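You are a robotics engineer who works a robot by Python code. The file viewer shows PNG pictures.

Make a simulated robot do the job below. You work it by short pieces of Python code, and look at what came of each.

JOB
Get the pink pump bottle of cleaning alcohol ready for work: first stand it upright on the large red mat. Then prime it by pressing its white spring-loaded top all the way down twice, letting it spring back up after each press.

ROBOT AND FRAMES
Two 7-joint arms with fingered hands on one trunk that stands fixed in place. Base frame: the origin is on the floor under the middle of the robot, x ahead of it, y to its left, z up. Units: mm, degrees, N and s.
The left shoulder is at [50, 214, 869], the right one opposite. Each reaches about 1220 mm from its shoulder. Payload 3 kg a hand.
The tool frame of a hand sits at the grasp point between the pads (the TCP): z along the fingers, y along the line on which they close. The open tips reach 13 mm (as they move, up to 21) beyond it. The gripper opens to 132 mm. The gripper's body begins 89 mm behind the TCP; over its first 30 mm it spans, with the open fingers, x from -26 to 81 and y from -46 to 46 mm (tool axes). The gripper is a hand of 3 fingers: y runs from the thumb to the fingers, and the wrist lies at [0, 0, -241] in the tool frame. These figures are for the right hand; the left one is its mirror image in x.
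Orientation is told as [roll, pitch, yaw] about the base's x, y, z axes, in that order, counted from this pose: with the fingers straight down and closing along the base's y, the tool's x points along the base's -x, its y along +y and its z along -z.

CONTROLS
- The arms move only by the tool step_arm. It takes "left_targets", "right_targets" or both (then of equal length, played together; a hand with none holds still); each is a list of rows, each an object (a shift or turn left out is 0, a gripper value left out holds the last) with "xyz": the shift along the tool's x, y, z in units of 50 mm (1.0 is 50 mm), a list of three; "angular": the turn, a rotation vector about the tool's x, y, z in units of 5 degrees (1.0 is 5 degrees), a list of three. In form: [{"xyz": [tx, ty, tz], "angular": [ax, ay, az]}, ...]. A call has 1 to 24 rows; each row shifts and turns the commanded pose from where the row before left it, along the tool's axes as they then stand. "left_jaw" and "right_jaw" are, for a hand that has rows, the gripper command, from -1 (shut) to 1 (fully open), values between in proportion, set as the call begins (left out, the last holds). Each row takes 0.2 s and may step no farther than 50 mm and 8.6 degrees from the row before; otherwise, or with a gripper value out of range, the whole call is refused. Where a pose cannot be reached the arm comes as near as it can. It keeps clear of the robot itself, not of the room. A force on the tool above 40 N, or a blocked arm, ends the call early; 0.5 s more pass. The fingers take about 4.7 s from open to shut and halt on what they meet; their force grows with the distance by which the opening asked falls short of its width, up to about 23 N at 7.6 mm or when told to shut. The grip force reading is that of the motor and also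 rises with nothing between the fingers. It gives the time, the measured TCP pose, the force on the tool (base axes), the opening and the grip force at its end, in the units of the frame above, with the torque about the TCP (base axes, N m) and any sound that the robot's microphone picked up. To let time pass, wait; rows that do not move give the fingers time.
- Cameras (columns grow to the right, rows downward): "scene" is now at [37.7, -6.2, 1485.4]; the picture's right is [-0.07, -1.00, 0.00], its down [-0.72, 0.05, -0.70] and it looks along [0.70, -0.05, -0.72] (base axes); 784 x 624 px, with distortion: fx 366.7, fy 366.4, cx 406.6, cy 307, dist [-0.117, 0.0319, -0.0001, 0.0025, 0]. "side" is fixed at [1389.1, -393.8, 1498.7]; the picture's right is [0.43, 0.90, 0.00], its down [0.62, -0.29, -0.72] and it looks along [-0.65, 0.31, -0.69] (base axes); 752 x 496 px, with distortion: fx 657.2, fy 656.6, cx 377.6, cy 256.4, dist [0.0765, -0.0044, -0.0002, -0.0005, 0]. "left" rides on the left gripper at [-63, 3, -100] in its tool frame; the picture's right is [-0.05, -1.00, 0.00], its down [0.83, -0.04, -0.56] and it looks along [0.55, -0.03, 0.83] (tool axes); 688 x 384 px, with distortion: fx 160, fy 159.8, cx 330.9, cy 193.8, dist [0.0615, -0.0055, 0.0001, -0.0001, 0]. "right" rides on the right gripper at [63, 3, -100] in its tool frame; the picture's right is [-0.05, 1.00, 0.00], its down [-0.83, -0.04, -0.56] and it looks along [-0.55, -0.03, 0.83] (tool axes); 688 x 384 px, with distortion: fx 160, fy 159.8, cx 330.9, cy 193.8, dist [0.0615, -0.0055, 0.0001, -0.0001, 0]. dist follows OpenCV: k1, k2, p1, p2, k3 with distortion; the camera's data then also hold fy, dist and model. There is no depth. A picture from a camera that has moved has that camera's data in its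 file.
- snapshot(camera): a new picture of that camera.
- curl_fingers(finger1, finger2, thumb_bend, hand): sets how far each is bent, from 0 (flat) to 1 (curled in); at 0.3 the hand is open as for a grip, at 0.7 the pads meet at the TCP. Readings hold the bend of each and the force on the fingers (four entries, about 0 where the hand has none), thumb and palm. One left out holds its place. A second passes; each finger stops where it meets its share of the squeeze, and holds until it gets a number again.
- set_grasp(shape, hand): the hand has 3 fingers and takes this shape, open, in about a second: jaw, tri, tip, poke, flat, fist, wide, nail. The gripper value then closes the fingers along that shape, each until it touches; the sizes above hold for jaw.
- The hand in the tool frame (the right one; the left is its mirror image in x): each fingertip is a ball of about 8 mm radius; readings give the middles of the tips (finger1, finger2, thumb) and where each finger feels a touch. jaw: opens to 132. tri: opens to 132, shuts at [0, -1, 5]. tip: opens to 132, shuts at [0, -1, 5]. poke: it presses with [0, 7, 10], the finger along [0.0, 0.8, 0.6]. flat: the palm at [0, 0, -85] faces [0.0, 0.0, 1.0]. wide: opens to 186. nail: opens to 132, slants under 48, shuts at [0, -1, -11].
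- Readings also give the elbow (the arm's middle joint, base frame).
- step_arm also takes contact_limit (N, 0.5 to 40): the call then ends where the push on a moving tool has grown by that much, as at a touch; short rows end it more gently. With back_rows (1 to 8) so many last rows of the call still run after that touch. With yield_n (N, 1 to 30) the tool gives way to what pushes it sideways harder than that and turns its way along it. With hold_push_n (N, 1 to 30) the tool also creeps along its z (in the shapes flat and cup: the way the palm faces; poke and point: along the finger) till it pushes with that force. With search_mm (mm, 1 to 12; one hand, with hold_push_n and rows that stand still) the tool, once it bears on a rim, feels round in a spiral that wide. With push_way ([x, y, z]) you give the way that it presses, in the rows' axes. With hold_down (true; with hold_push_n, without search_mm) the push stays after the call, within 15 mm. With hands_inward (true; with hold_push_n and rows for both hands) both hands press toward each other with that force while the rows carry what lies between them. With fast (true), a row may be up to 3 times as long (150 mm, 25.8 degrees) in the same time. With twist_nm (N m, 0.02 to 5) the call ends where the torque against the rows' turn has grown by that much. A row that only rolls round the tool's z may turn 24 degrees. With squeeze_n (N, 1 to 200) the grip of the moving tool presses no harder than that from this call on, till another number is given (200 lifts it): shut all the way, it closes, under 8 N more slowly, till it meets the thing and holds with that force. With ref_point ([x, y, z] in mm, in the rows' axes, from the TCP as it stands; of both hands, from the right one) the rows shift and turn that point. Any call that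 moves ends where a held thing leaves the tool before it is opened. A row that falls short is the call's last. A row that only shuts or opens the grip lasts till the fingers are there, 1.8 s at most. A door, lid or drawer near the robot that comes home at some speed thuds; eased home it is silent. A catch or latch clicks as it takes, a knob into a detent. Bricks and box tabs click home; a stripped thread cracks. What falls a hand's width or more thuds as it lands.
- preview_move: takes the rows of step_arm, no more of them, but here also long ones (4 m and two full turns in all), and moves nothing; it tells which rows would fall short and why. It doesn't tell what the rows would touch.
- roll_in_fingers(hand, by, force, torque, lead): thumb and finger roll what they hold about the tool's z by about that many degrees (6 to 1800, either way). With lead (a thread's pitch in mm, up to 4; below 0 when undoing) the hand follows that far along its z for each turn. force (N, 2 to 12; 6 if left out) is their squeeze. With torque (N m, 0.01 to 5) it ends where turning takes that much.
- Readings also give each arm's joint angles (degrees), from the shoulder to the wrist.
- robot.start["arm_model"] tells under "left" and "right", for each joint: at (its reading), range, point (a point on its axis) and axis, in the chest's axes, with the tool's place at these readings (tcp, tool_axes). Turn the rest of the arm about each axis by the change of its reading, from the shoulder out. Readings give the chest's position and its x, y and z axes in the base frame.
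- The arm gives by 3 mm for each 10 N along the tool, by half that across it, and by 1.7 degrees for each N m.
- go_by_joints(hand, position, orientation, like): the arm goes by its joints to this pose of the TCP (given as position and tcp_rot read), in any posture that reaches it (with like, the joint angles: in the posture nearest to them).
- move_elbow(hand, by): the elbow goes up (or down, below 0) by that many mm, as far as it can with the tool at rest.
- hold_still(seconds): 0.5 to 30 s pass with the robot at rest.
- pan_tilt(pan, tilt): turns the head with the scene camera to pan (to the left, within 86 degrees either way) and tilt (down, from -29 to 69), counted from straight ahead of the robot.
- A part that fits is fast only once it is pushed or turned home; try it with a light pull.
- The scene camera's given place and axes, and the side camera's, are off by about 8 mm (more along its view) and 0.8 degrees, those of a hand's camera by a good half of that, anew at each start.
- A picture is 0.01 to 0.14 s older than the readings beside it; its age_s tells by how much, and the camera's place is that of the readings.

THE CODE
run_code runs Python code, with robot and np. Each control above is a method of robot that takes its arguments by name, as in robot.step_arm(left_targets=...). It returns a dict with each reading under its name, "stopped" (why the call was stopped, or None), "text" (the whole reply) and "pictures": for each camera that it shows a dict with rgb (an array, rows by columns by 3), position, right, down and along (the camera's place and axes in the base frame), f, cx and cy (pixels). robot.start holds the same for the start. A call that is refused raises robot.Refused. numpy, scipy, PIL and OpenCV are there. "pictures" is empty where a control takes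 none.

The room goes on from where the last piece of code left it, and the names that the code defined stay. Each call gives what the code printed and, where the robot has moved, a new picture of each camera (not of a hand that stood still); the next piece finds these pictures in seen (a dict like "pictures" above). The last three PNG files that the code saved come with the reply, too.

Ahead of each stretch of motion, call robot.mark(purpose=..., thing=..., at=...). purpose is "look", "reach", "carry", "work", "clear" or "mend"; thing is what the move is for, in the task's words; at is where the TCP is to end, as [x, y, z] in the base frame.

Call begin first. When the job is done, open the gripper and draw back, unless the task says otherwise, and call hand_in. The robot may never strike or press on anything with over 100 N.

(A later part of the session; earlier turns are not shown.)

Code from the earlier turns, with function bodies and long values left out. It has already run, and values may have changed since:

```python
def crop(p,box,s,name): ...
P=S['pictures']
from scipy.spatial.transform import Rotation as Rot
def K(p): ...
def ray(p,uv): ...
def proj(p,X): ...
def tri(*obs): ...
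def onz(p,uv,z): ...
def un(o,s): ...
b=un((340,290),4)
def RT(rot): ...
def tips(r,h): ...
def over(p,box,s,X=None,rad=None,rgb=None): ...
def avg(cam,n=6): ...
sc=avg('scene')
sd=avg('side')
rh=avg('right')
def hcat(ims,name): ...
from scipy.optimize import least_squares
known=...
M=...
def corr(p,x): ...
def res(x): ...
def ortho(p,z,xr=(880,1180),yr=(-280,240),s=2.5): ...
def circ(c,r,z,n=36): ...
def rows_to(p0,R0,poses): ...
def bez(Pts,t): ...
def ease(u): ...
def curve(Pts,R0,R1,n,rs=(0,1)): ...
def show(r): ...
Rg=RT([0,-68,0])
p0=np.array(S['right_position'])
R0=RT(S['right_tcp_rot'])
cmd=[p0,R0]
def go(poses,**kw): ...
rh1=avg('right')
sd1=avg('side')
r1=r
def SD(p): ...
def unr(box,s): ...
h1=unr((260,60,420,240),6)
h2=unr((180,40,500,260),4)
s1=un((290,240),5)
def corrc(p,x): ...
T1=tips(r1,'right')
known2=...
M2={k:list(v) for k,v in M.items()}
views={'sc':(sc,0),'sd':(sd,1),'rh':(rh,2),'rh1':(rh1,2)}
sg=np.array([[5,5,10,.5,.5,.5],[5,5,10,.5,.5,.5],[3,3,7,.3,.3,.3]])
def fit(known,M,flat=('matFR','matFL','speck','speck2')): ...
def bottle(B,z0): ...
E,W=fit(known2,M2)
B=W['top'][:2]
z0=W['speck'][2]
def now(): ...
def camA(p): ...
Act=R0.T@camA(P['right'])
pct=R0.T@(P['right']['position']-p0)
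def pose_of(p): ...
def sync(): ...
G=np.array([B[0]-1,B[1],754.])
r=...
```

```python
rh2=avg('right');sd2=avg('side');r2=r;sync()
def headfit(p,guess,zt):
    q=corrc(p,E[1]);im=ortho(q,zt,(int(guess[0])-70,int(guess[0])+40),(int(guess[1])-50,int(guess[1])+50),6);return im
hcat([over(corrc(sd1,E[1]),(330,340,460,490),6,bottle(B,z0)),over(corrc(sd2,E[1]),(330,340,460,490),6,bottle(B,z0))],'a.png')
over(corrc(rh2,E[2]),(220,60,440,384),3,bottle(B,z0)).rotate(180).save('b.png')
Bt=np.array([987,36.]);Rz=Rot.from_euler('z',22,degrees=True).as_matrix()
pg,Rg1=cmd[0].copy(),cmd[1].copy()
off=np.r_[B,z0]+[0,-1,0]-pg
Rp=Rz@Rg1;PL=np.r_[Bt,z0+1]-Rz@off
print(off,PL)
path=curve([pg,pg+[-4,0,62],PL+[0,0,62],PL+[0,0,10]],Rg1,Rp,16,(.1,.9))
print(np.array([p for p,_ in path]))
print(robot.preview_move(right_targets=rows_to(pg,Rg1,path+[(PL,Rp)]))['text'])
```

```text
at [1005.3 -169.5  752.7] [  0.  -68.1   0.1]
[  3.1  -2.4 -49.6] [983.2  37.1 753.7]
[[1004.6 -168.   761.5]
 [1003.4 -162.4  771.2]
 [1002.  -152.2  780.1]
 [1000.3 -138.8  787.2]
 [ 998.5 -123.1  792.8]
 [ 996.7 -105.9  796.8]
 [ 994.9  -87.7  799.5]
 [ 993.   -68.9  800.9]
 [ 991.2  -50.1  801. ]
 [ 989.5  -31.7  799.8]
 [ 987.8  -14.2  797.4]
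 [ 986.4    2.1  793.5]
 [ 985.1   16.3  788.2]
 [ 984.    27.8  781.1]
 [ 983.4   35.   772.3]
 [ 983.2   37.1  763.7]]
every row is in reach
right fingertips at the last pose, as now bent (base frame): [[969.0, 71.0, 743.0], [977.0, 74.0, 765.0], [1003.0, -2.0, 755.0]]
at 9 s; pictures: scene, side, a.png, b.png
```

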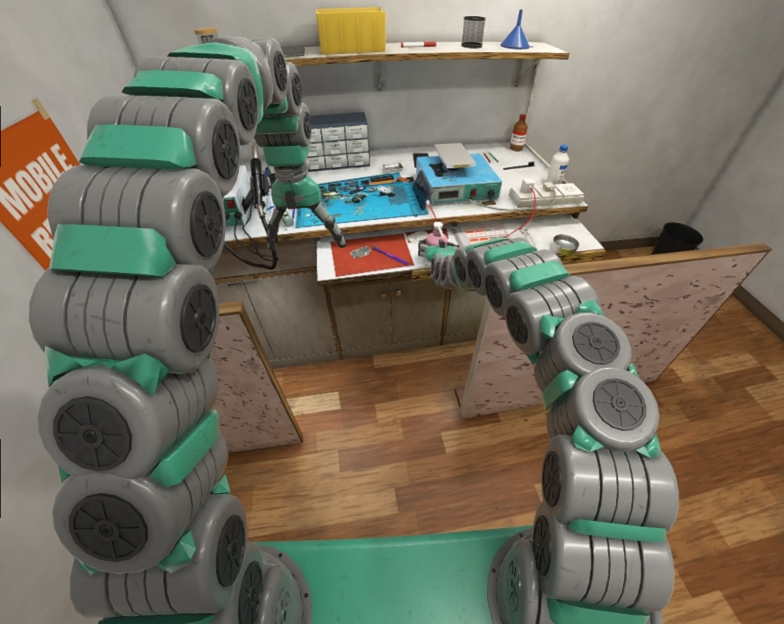

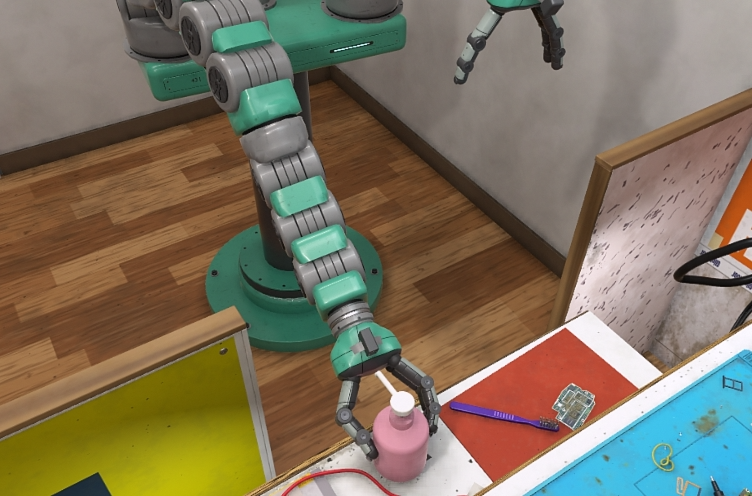

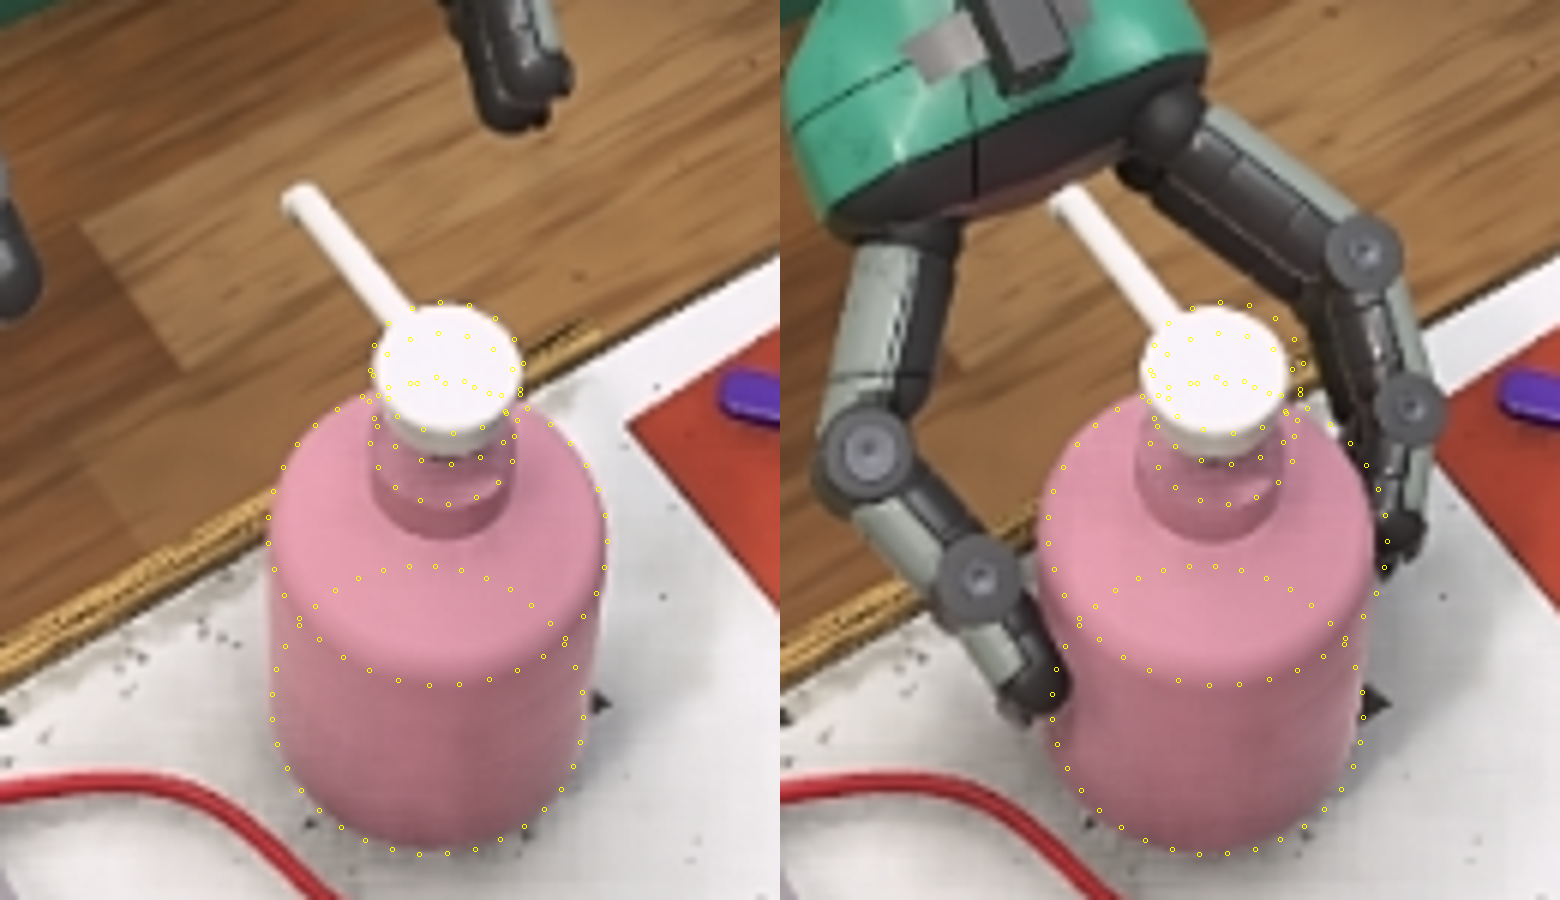

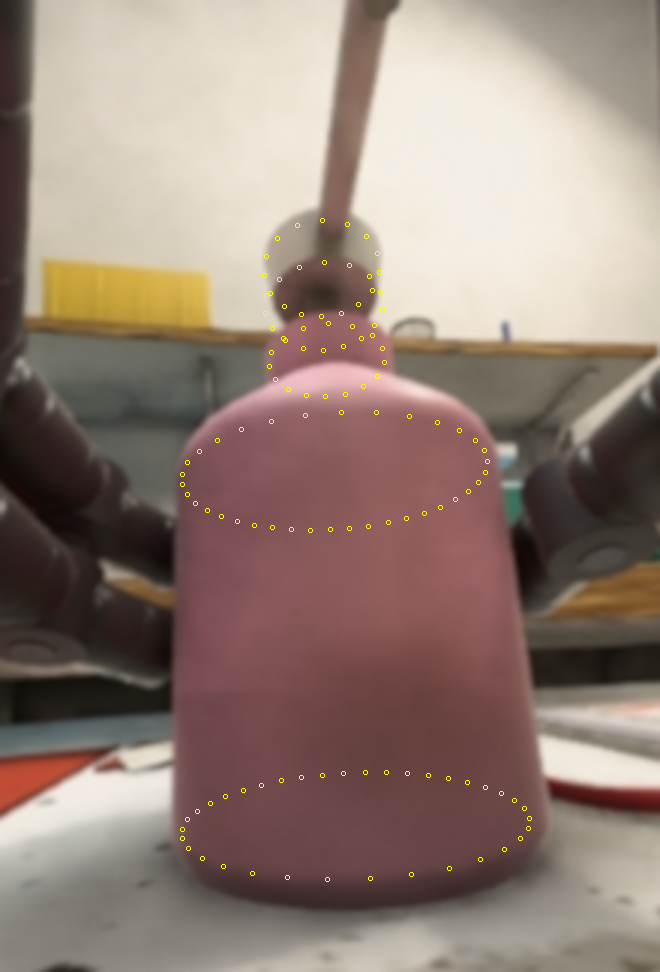

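```python
PL=PL+[1,1,0]
path=curve([pg,pg+[-4,0,62],PL+[0,0,62],PL+[0,0,10]],Rg1,Rp,17,(.1,.9))
robot.mark(purpose='carry',thing='pink pump bottle',at=PL.tolist())
r=go(path)
rh3=avg('right');sd3=avg('side');r3=r
over(corrc(sd3,E[1]),(430,260,640,460),5,np.r_[bottle(Bt,z0+11),circ(Bt,35,z0+1,90)]).save('a.png')
hcat([over(rh2,(160,20,500,384),2).rotate(180),over(rh3,(160,20,500,384),2).rotate(180)],'b.png')
```

```text
{'stopped': None, 'time': 12.4, 'right_position': [983.6, 37.3, 765.7], 'right_tcp_rot': [-0.1, -68.2, 22.5], 'right_contact_force': [-0.5, -1.0, -2.4], 'right_wrist_torque': [0.03, 0.04, 0.01], 'right_width': 62.3, 'right_grasp_force': 15.7, 'right_shape': 'jaw', 'right_bend': [0.52, 0.53, 0.5], 'right_finger forces': [7.4, 8.0, 0.0, 0.0, 15.7, 0.0], 'right_fingertips': [[12.0, 36.7, 4.6], [-12.5, 37.5, 5.0], [0.0, -43.2, 4.0]], 'right_touch': [[12.8, 31.3, 4.9], [-10.9, 31.1, 4.8], [-0.5, -36.8, 4.5]], 'right_joint angles': [20.3, 28.3, -23.3, 10.2, 8.3, -5.2, -93.2], 'right_elbow': [549.3, -143.1, 1013.6], "right joints allow a turn about the tool's z of": [360.0, -180.0], 'head pan, tilt': [-4.1, 45.8]}
at 12 s; pictures: scene, right, side, a.png, b.png
```

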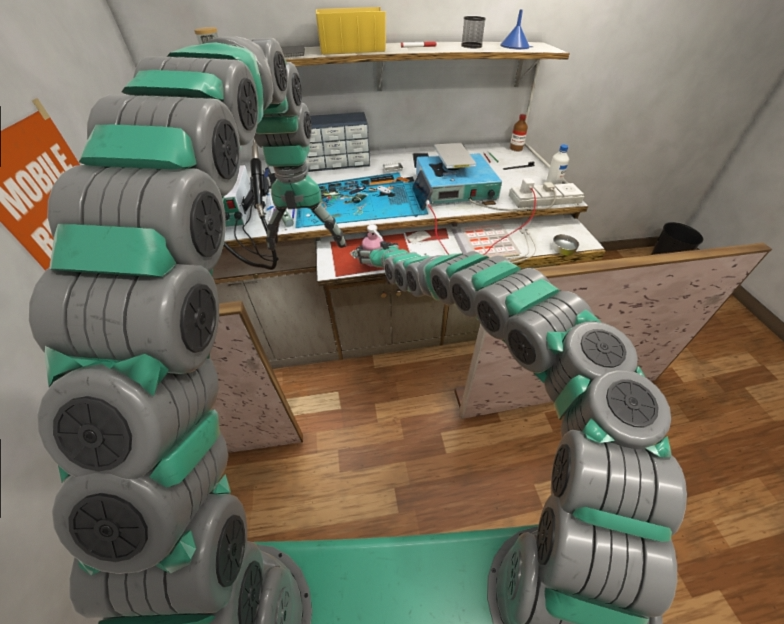

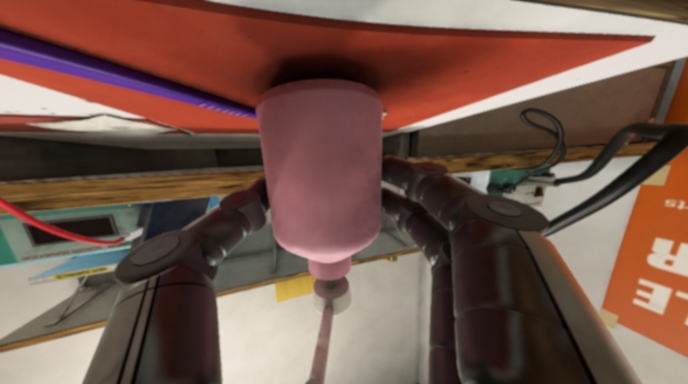

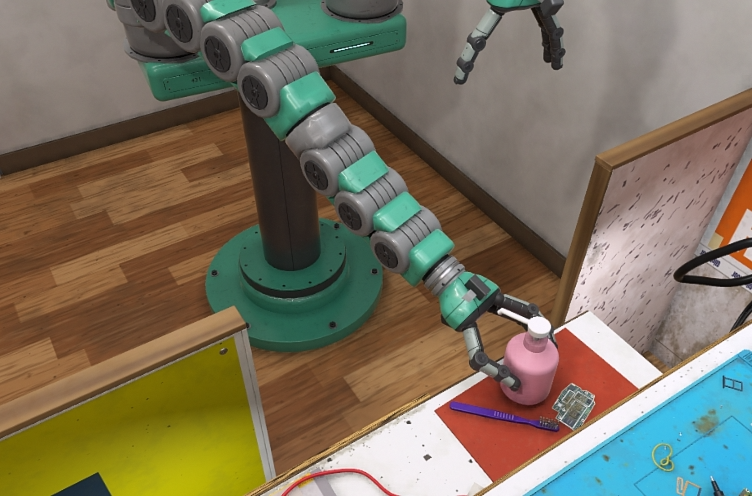

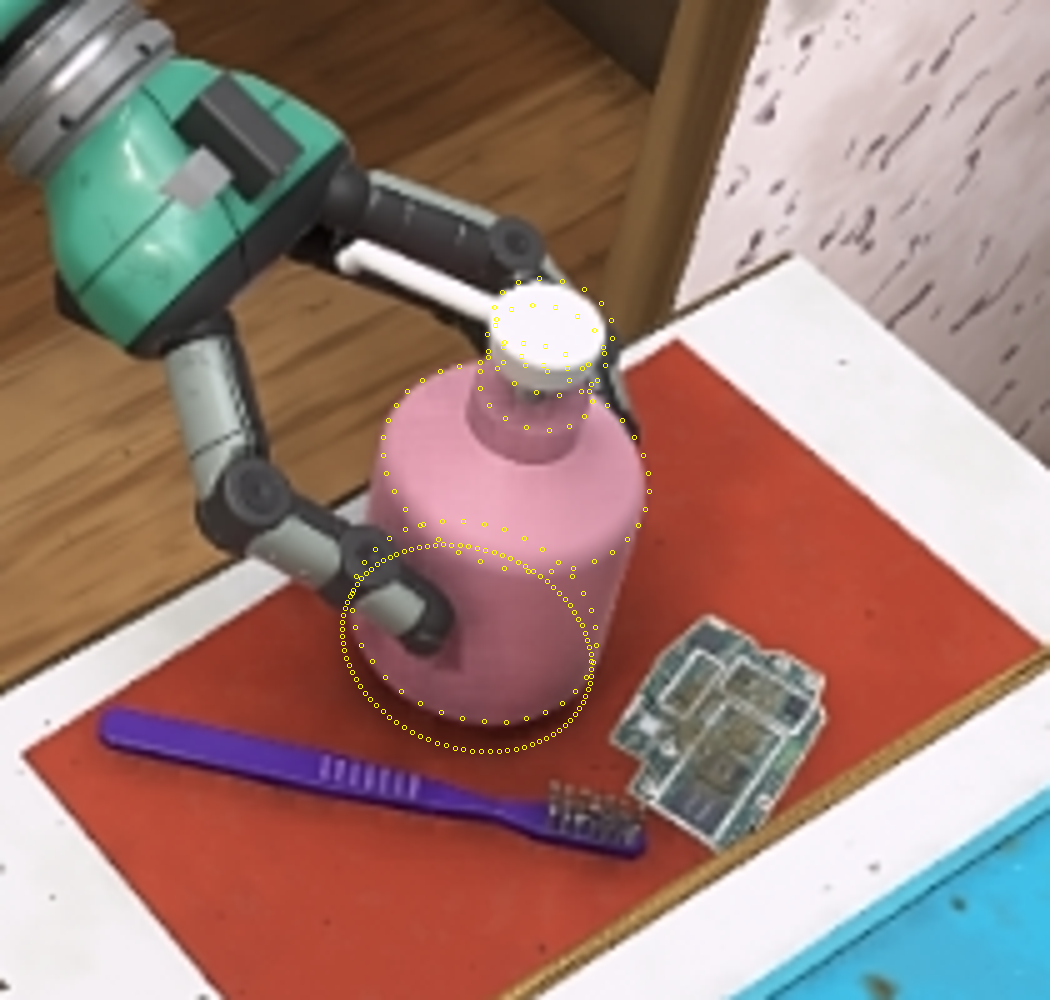

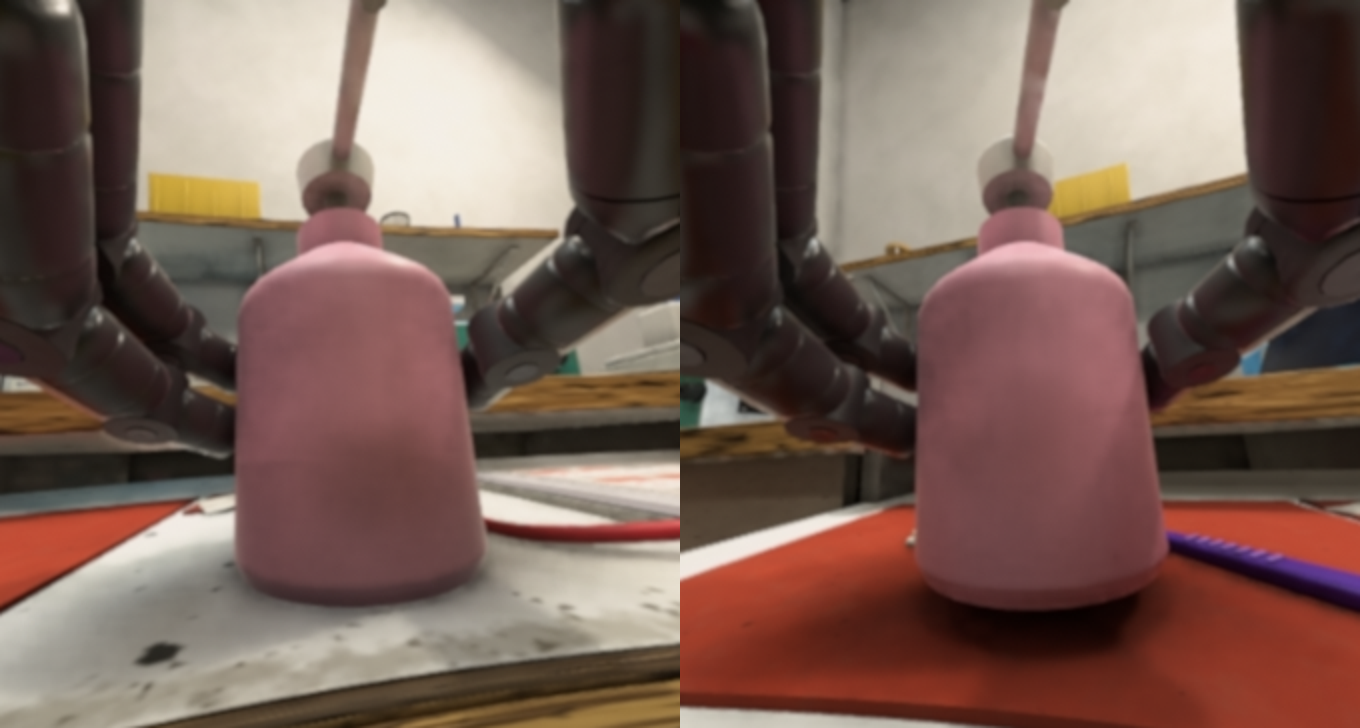

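```python
pa=cmd[0].copy()
r=go([(pa+[0,0,-d],Rp) for d in [2.5,5,7,8.2,9.4,10.6,11.8,13,14]],contact_limit=4)
```

```text
{'stopped': "stopped in row 9 (right hand): the force on the tool changed by as much as was asked; the commanded pose now lies on the row's line, as far along as the tool got", 'time': 14.6, 'right_position': [983.2, 37.0, 757.0], 'right_tcp_rot': [-0.1, -68.2, 22.5], 'right_contact_force': [1.0, -0.5, 0.9], 'right_wrist_torque': [0.01, 0.01, 0.03], 'right_width': 62.3, 'right_grasp_force': 15.9, 'right_shape': 'jaw', 'right_bend': [0.52, 0.53, 0.5], 'right_finger forces': [7.4, 8.0, 0.0, 0.0, 15.9, 0.0], 'right_fingertips': [[12.0, 36.7, 4.6], [-12.5, 37.5, 5.0], [0.0, -43.2, 4.0]], 'right_touch': [[11.7, 32.3, 5.2], [-10.6, 30.5, 5.0], [-0.4, -36.7, 4.5]], 'right_joint angles': [19.7, 28.7, -22.8, 10.2, 7.8, -5.4, -93.6], 'right_elbow': [551.9, -143.6, 1009.2], "right joints allow a turn about the tool's z of": [360.0, -180.0], 'head pan, tilt': [-4.1, 45.8], 'stopped in row 9 (right hand)': "the force on the tool changed by as much as was asked; the commanded pose now lies on the row's line, as far along as the tool got"}
at 15 s; pictures: scene, right, side
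```

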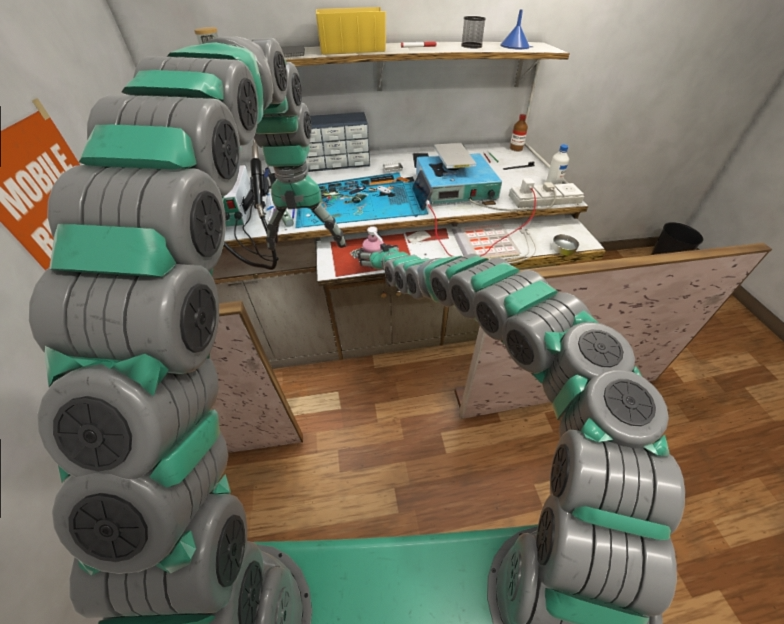

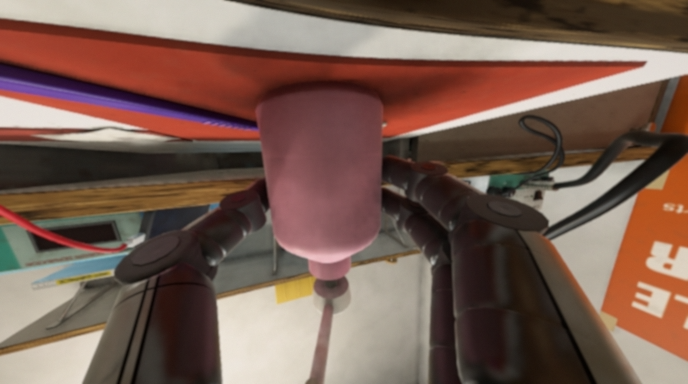

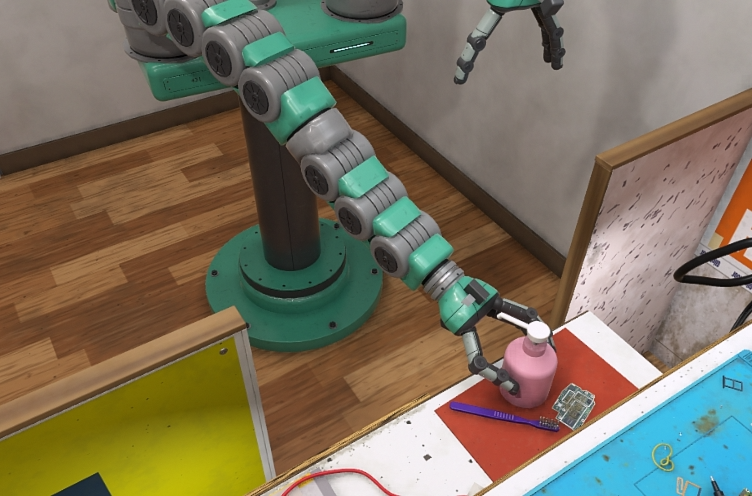

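```python
sd4=avg('side');sc4=avg('scene');rh4=avg('right');sync()
pl=(cmd[0]+np.array(r['right_position']))/2;cmd[:]=[pl,Rp]
Rq=RT([0,-50,22]);tipq=np.array([12,8,5.])
H=np.array([986.5,35,837.5])
HV=H+[0,0,8+12]-Rq@tipq
back=-np.array([np.cos(np.radians(22)),np.sin(np.radians(22)),0])
path=curve([pl,pl+back*42+[0,0,35],HV+back*50+[0,0,22],HV],Rp,Rq,10,(.3,1))
for i,(p,R) in enumerate(path):
    t=.2*(i+1)+.3;w=max(0,98-28*t)
    Tt=p+np.array([[12,w/2+8,5],[0,-w/2-9,4]])@R.T
    rr=np.linalg.norm(Tt[:,:2]-H[:2],axis=1)
    print(round(t,1),p,round(w),'tip z',Tt[:,2],'gap',rr-8-np.interp(Tt[:,2]-5,[700,780,798,838,839],[35.5,35.5,15,15,-50]))
print(robot.preview_move(right_targets=rows_to(pl,Rp,path+[(HV-[0,0,40],Rq)]))['text'])
```

```text
at [984.5  36.3 754.9] [ -0.2 -68.1  22.5]
0.5 [977.5  34.  762.7] 84 tip z [749.8 761.2] gap [9.6 5.3]
0.7 [970.2  30.6 773.4] 78 tip z [760.5 771.9] gap [8.4 4.5]
0.9 [963.7  27.  787.7] 73 tip z [774.7 786.2] gap [8.  6.5]
1.1 [958.9  23.7 804.6] 67 tip z [791.6 803. ] gap [15.4 27. ]
1.3 [956.5  21.1 823.1] 62 tip z [810.1 821.3] gap [27.4 27.8]
1.5 [957.2  19.4 841.8] 56 tip z [828.9 839.8] gap [24.6 27.1]
1.7 [961.9  19.2 859. ] 50 tip z [846.2 856.8] gap [83.7 89. ]
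1.9 [972.1  21.6 870.8] 45 tip z [858.2 868.5] gap [73.6 83.3]
2.1 [984.5  25.7 872.7] 39 tip z [860.2 870.2] gap [63.7 78.5]
2.3 [993.1  29.  869.9] 34 tip z [857.5 867.3] gap [58.8 76.5]
every row is in reach
right fingertips at the last pose, as now bent (base frame): [[975.0, 62.0, 818.0], [989.0, 68.0, 837.0], [1012.0, -9.0, 828.0]]
at 15 s; pictures: scene, side
```

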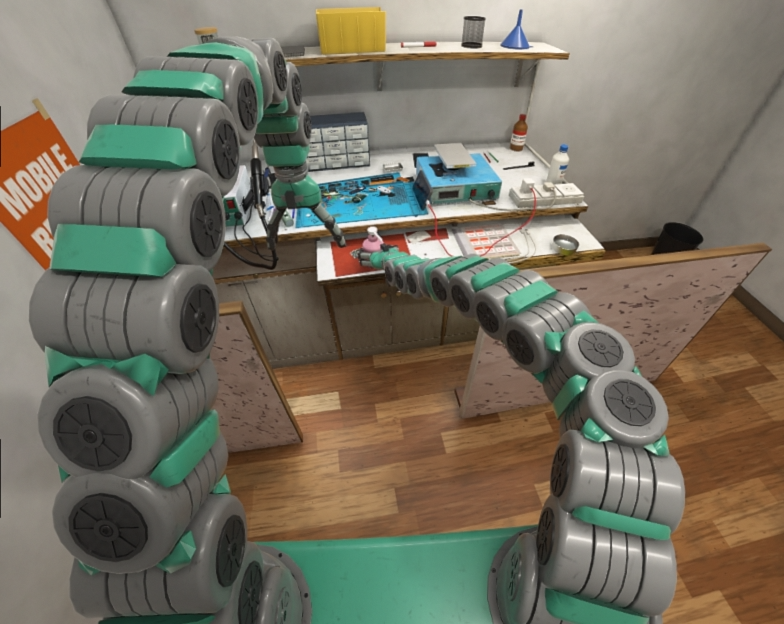

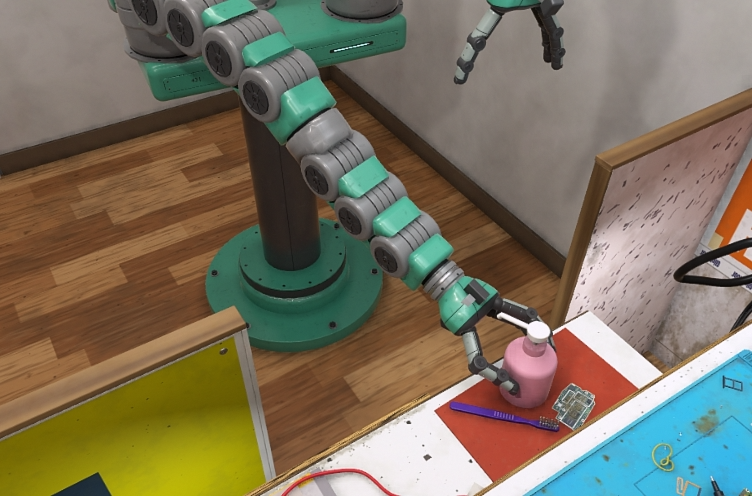

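```python
robot.mark(purpose='clear',thing='pink pump bottle',at=path[3][0].tolist())
r=go([(pl,Rp)],right_jaw=0.42)
assert r['right_width']>85 and not r['stopped']
r=go(path[:4])
assert not r['stopped']
rh5=robot.snapshot(camera='right')['pictures']['right'];sd5=robot.snapshot(camera='side')['pictures']['side'];sc5=robot.snapshot(camera='scene')['pictures']['scene'];r5=r
robot.mark(purpose='reach',thing='white spring-loaded top',at=HV.tolist())
pm,Rm=path[3]
r=go(curve([pm,pm+back*8+[0,0,45],HV+back*38+[0,0,12],HV],Rm,Rq,10)+[(HV,Rq)]*4,right_jaw=-1,squeeze_n=200)
```

```text
{'stopped': None, 'time': 16.3, 'right_position': [983.1, 37.0, 756.7], 'right_tcp_rot': [-0.2, -68.2, 22.6], 'right_contact_force': [-0.2, -1.1, 0.5], 'right_mean force': [-0.09, -0.2, 0.46], 'right_wrist_torque': [0.0, 0.0, 0.0], 'right_width': 92.9, 'right_grasp_force': 0.1, 'right_shape': 'jaw', 'right_bend': [0.42, 0.42, 0.42], 'right_finger forces': [0.0, 0.1, 0.1, 0.0, 0.0, 0.0], 'right_fingertips': [[12.1, 54.9, 5.1], [-12.4, 55.0, 6.4], [-0.4, -56.4, 4.9]], 'right_joint angles': [19.7, 28.7, -22.8, 10.2, 7.8, -5.4, -93.6], 'right_elbow': [552.8, -148.3, 1007.3], "right joints allow a turn about the tool's z of": [360.0, -180.0], 'head pan, tilt': [-4.1, 45.8]}
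{'stopped': None, 'time': 17.6, 'right_position': [958.7, 25.2, 805.6], 'right_tcp_rot': [0.1, -66.3, 22.3], 'right_contact_force': [0.3, 0.3, 0.2], 'right_wrist_torque': [-0.01, 0.01, -0.01], 'right_width': 93.0, 'right_grasp_force': 0.1, 'right_shape': 'jaw', 'right_bend': [0.42, 0.42, 0.42], 'right_finger forces': [0.0, 0.0, 0.0, 0.1, 0.0, 0.0], 'right_fingertips': [[12.1, 54.9, 5.1], [-12.4, 55.0, 6.4], [-0.4, -56.4, 4.9]], 'right_joint angles': [27.6, 25.0, -29.4, 11.4, 9.0, -4.3, -83.7], 'right_elbow': [527.5, -146.6, 1063.9], "right joints allow a turn about the tool's z of": [360.0, -100.0], 'head pan, tilt': [-4.1, 45.8]}
{'stopped': None, 'time': 20.8, 'right_position': [992.8, 30.4, 870.4], 'right_tcp_rot': [0.2, -50.2, 22.1], 'right_contact_force': [-0.5, 0.3, -0.7], 'right_mean force': [-0.15, 0.1, 0.06], 'right_wrist_torque': [-0.02, -0.01, 0.03], 'right_width': 11.3, 'right_grasp_force': 0.1, 'right_shape': 'jaw', 'right_bend': [0.67, 0.68, 0.65], 'right_finger forces': [0.1, 0.0, 0.1, 0.0, 0.0, 0.0], 'right_fingertips': [[11.8, 13.0, 4.6], [-11.8, 11.0, 6.3], [-0.3, -18.3, 4.1]], 'right_joint angles': [21.8, 28.1, -23.0, 1.6, 2.5, 12.5, -87.7], 'right_elbow': [564.6, -153.2, 1086.7], "right joints allow a turn about the tool's z of": [290.0, -80.0], 'head pan, tilt': [-4.1, 45.8]}
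at 21 s; pictures: scene, right, side
```

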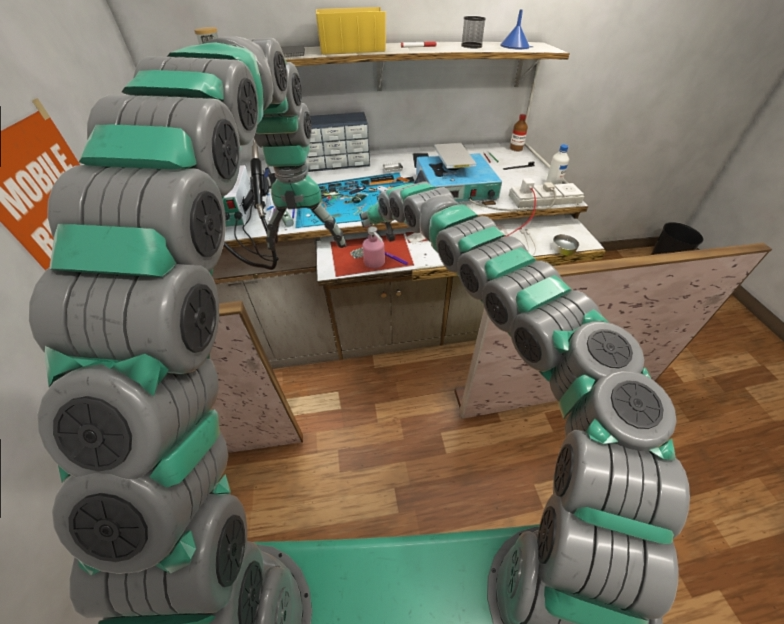

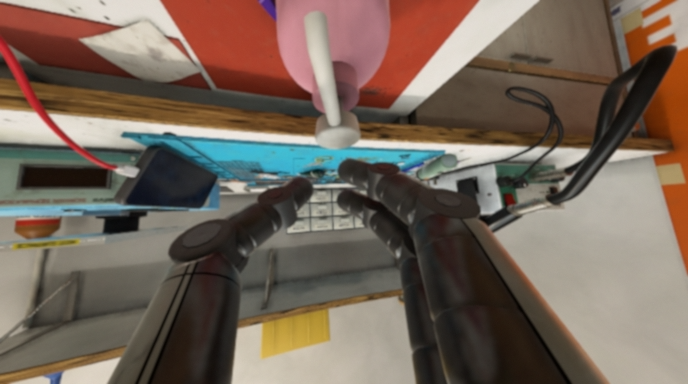

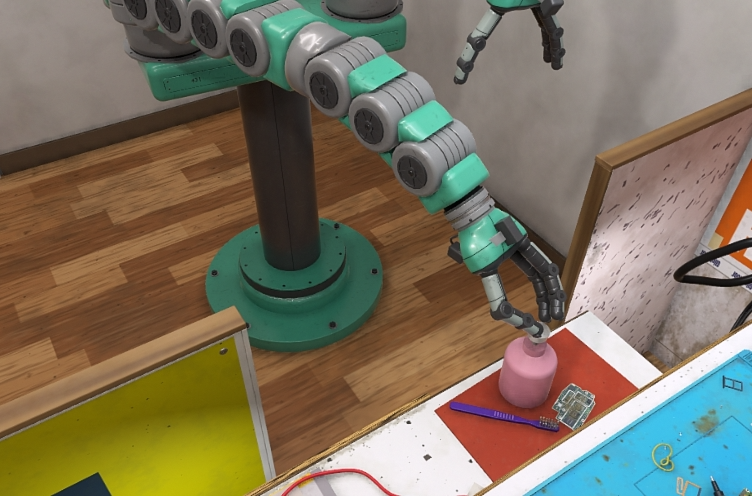

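```python
r6=robot.hold_still(seconds=0.5);show(r6)
rh6=avg('right');sd6=avg('side');sc6=avg('scene');sync()
T6=tips(r6,'right');print(T6)
Hc=circ(H,14.5,H[2],20)
hcat([over(corrc(rh6,E[2]),(280,70,400,230),6,np.r_[Hc,[H],T6]).rotate(180),over(corrc(rh5,E[2]),(270,140,390,300),6,np.r_[Hc,[H]]).rotate(180)],'a.png')
hcat([over(corrc(sd6,E[1]),(480,280,580,420),7,np.r_[Hc,[H],T6]),over(corrc(sd5,E[1]),(480,280,580,420),7,np.r_[Hc,[H]])],'b.png')
over(corrc(sc6,E[0]),(320,200,430,290),9,np.r_[[H],T6]).save('c.png')
```

```text
{'stopped': None, 'time': 21.5, 'right_position': [992.7, 30.4, 870.2], 'right_tcp_rot': [0.2, -50.2, 22.1], 'right_contact_force': [-0.2, 0.7, 1.0], 'right_mean force': [0.03, 0.06, 0.27], 'right_wrist_torque': [0.02, 0.02, -0.01], 'right_width': 0.3, 'right_grasp_force': 12.7, 'right_shape': 'jaw', 'right_bend': [0.71, 0.71, 0.7], 'right_finger forces': [0.0, 0.0, 0.0, 0.0, 0.0, 0.0], 'right_fingertips': [[11.9, 4.2, 4.8], [-12.1, 4.0, 5.8], [0.5, -7.7, 3.9]], 'right_joint angles': [21.8, 28.1, -23.0, 1.6, 2.5, 12.5, -87.7], 'right_elbow': [564.6, -153.2, 1086.7], 'head pan, tilt': [-4.1, 45.8]}
at [992.8  30.2 867.9] [  0.2 -50.1  22.1]
[[ 987.5   32.8  858. ]
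 [1002.5   38.7  875.8]
 [ 998.1   24.3  867.3]]
at 21 s; pictures: scene, right, side, a.png, b.png, c.png
```

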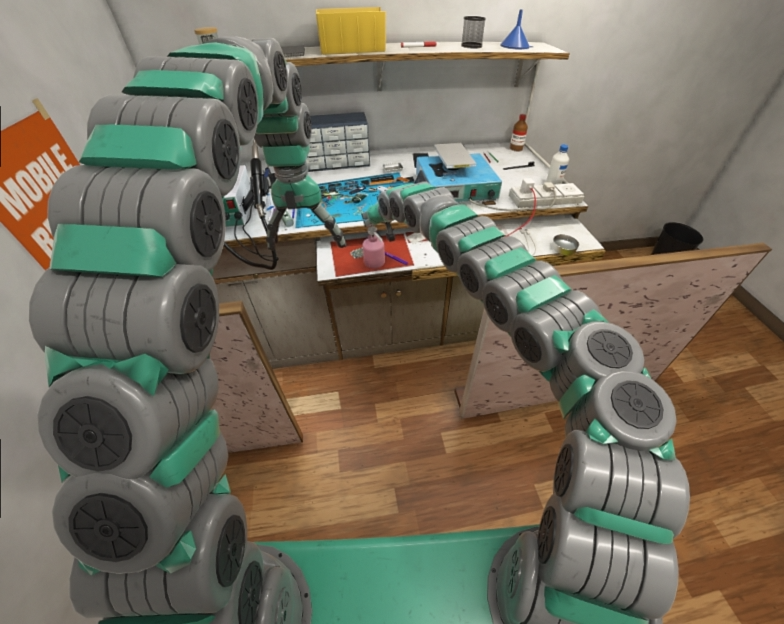

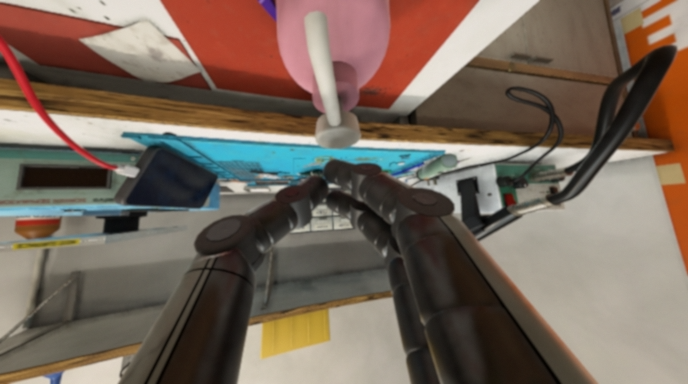

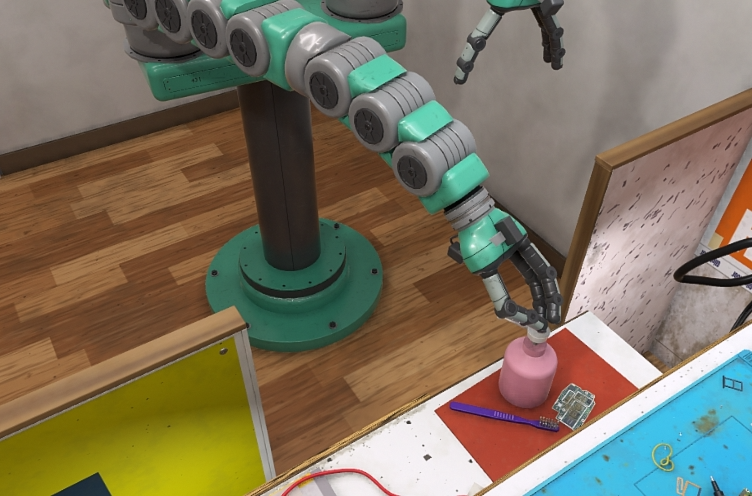

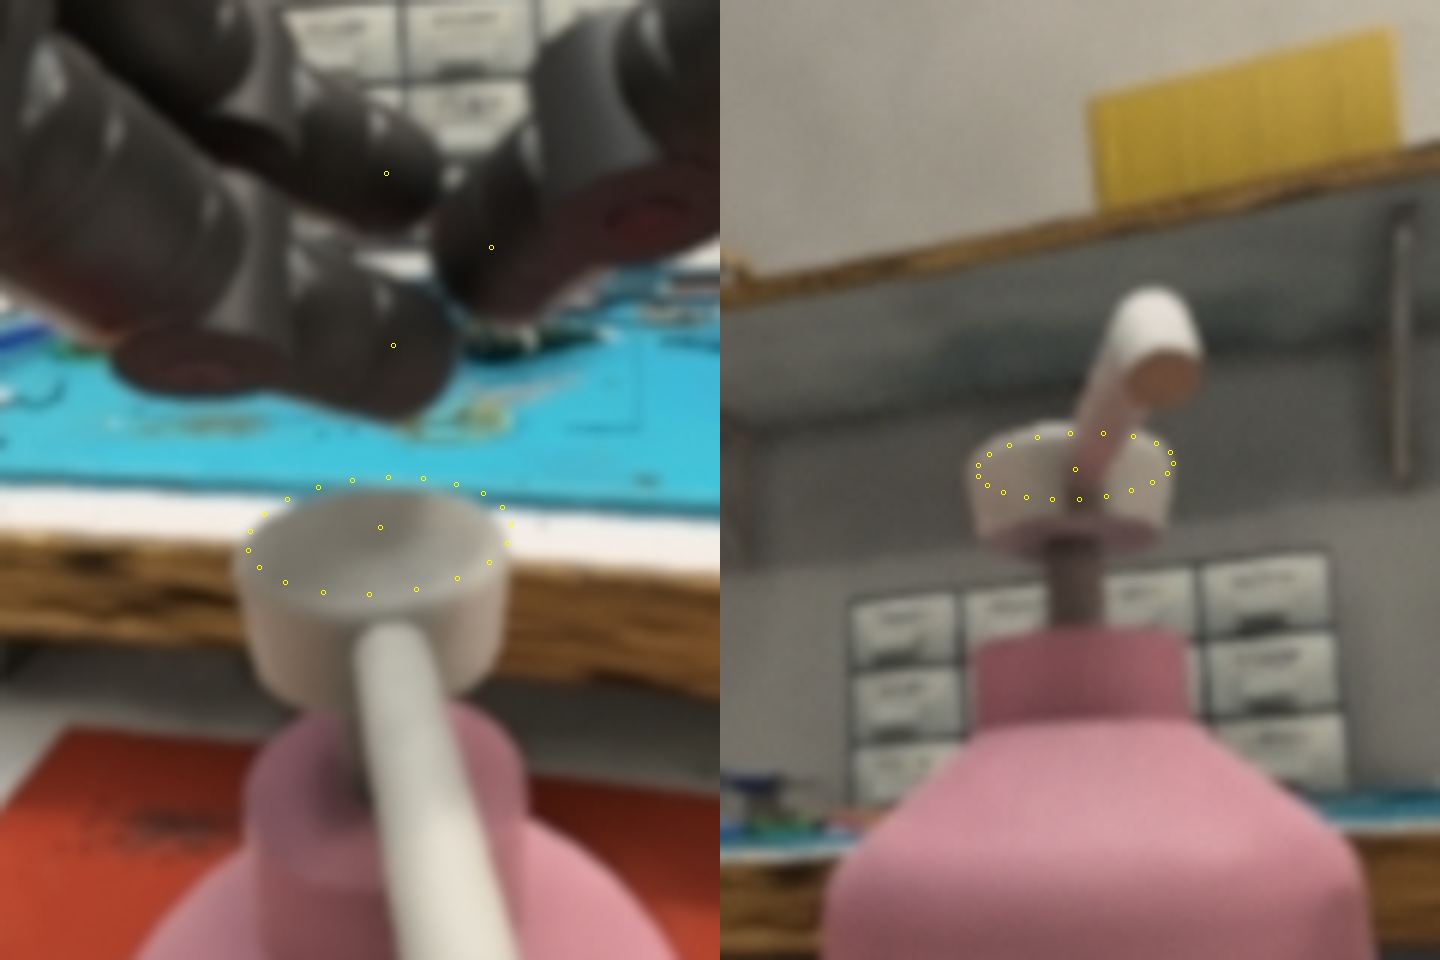

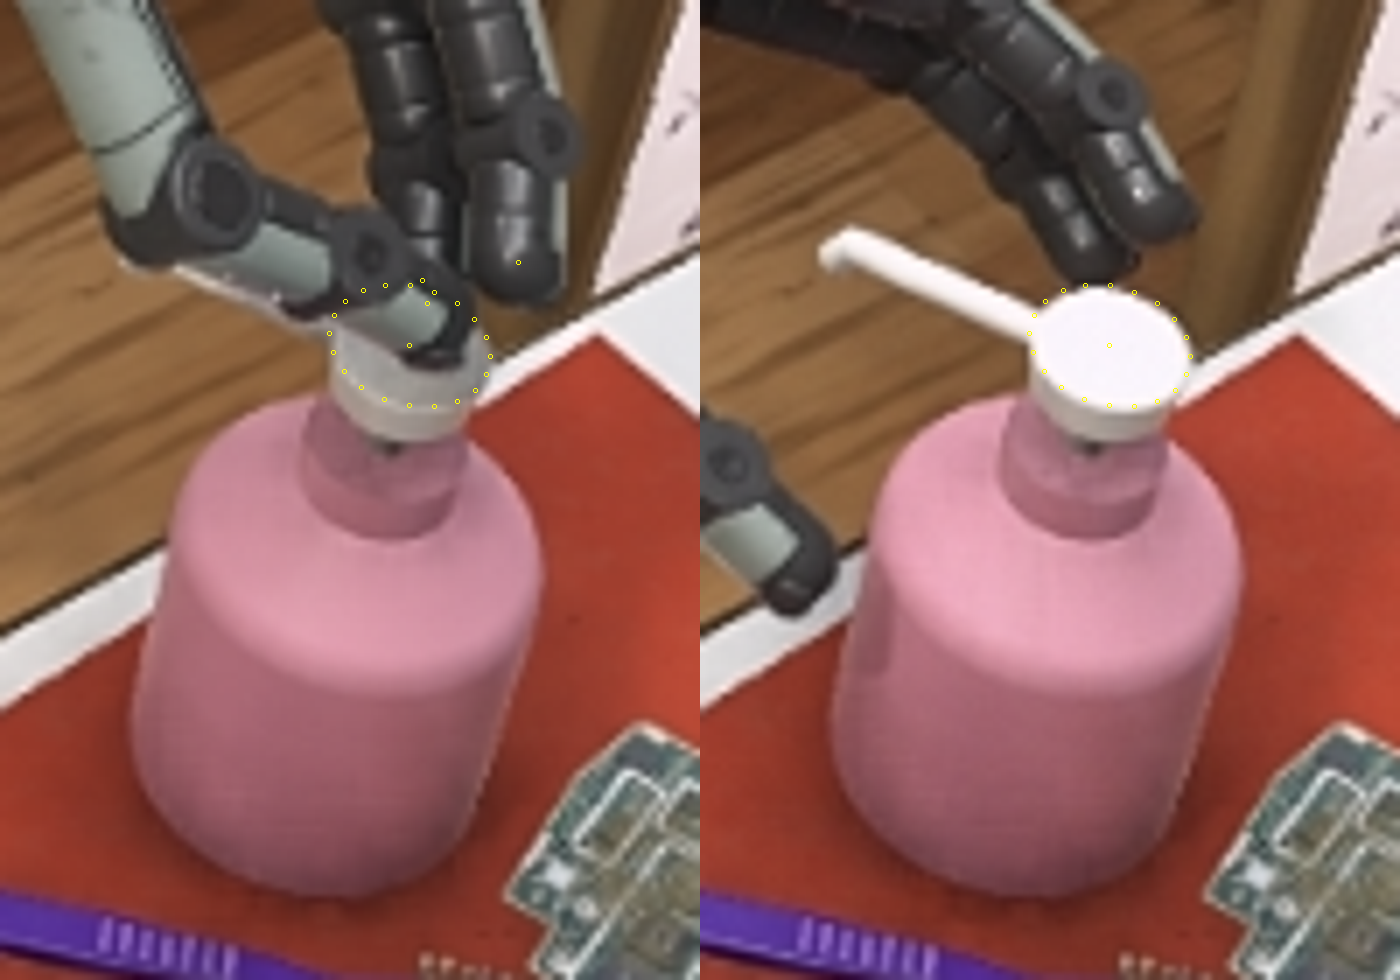

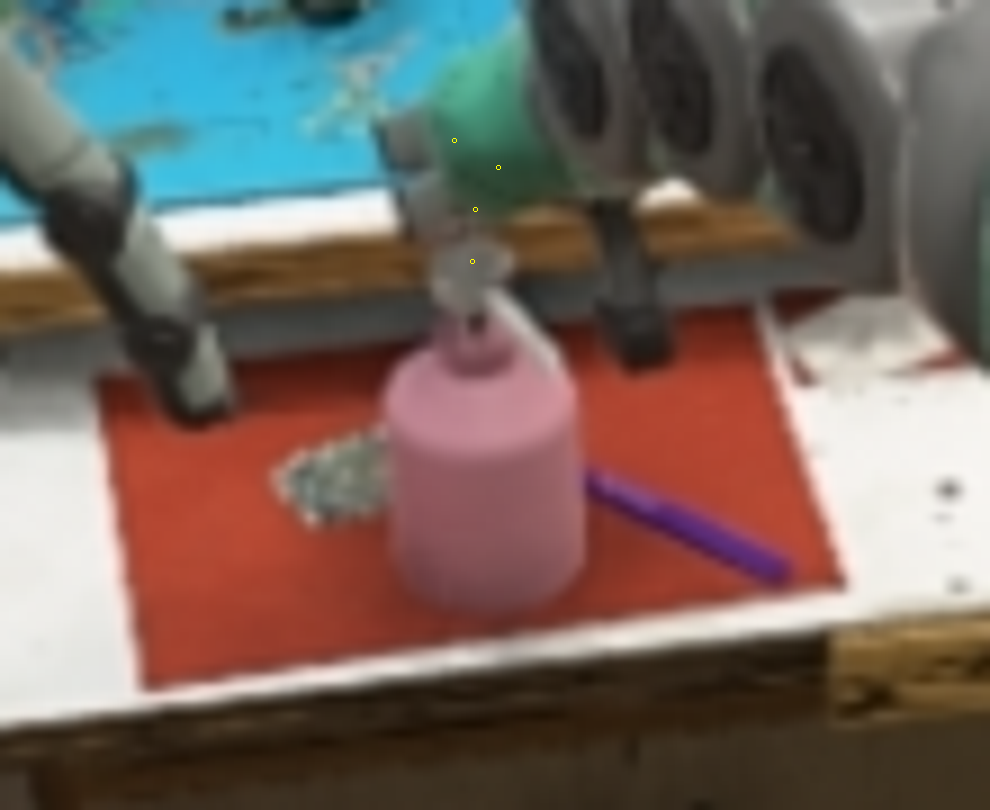

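```python
cmd[:]=[HV.copy(),Rq];A0=HV+[-0.5,1.6,0]
def D(d): return (A0-[0,0,d],Rq)
robot.mark(purpose='work',thing='white spring-loaded top',at=D(29)[0].tolist())
log=[]
def seg(ds,**kw):
    r=go([D(d) for d in ds],**kw);log.append((ds[-1],r));return r
r=seg([3,7,10.5,13.5,16.5,19],contact_limit=25)
F=np.array(r['right_contact_force'])
if not r['stopped'] and F[2]<20 and np.linalg.norm(F[:2])<4:
    r=seg([21.5,23.5,25.5],contact_limit=15)
def view(p): return over(p,(280,70,400,230),6).rotate(180)
hcat([view(q['pictures']['right']) if 'right' in q['pictures'] else view(avg('right')) for d,q in log],'a.png')
```

```text
{'stopped': None, 'time': 23.2, 'right_position': [992.0, 31.8, 854.6], 'right_tcp_rot': [0.1, -50.3, 22.3], 'right_contact_force': [0.7, 1.2, 6.3], 'right_wrist_torque': [0.01, -0.02, -0.01], 'right_width': 0.3, 'right_grasp_force': 2.8, 'right_shape': 'jaw', 'right_bend': [0.72, 0.72, 0.71], 'right_finger forces': [7.8, 0.0, 0.0, 0.0, 0.0, 0.0], 'right_fingertips': [[11.5, 2.1, 3.8], [-11.8, 2.4, 5.0], [0.0, -6.3, 3.0]], 'right_touch': [[13.6, 0.2, 11.7], None, None], 'right_joint angles': [21.5, 28.3, -22.9, 2.1, 1.9, 11.6, -87.5], 'right_elbow': [562.5, -151.7, 1078.9], "right joints allow a turn about the tool's z of": [290.0, -80.0], 'head pan, tilt': [-4.1, 45.8]}
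{'stopped': None, 'time': 24.1, 'right_position': [991.3, 31.4, 848.5], 'right_tcp_rot': [0.1, -50.4, 22.3], 'right_contact_force': [0.6, 2.6, 8.9], 'right_wrist_torque': [0.03, 0.01, 0.01], 'right_width': 0.3, 'right_grasp_force': 3.5, 'right_shape': 'jaw', 'right_bend': [0.73, 0.72, 0.71], 'right_finger forces': [10.7, 0.1, 0.0, 0.1, 0.1, 0.0], 'right_fingertips': [[11.5, 2.1, 3.8], [-11.8, 2.4, 5.0], [0.0, -6.3, 3.0]], 'right_touch': [[13.7, -0.2, 10.1], None, None], 'right_joint angles': [21.4, 28.3, -22.9, 2.3, 1.7, 11.3, -87.4], 'right_elbow': [564.7, -151.2, 1076.9], "right joints allow a turn about the tool's z of": [300.0, -80.0], 'head pan, tilt': [-4.1, 45.8]}
at 24 s; pictures: scene, right, side, a.png
```

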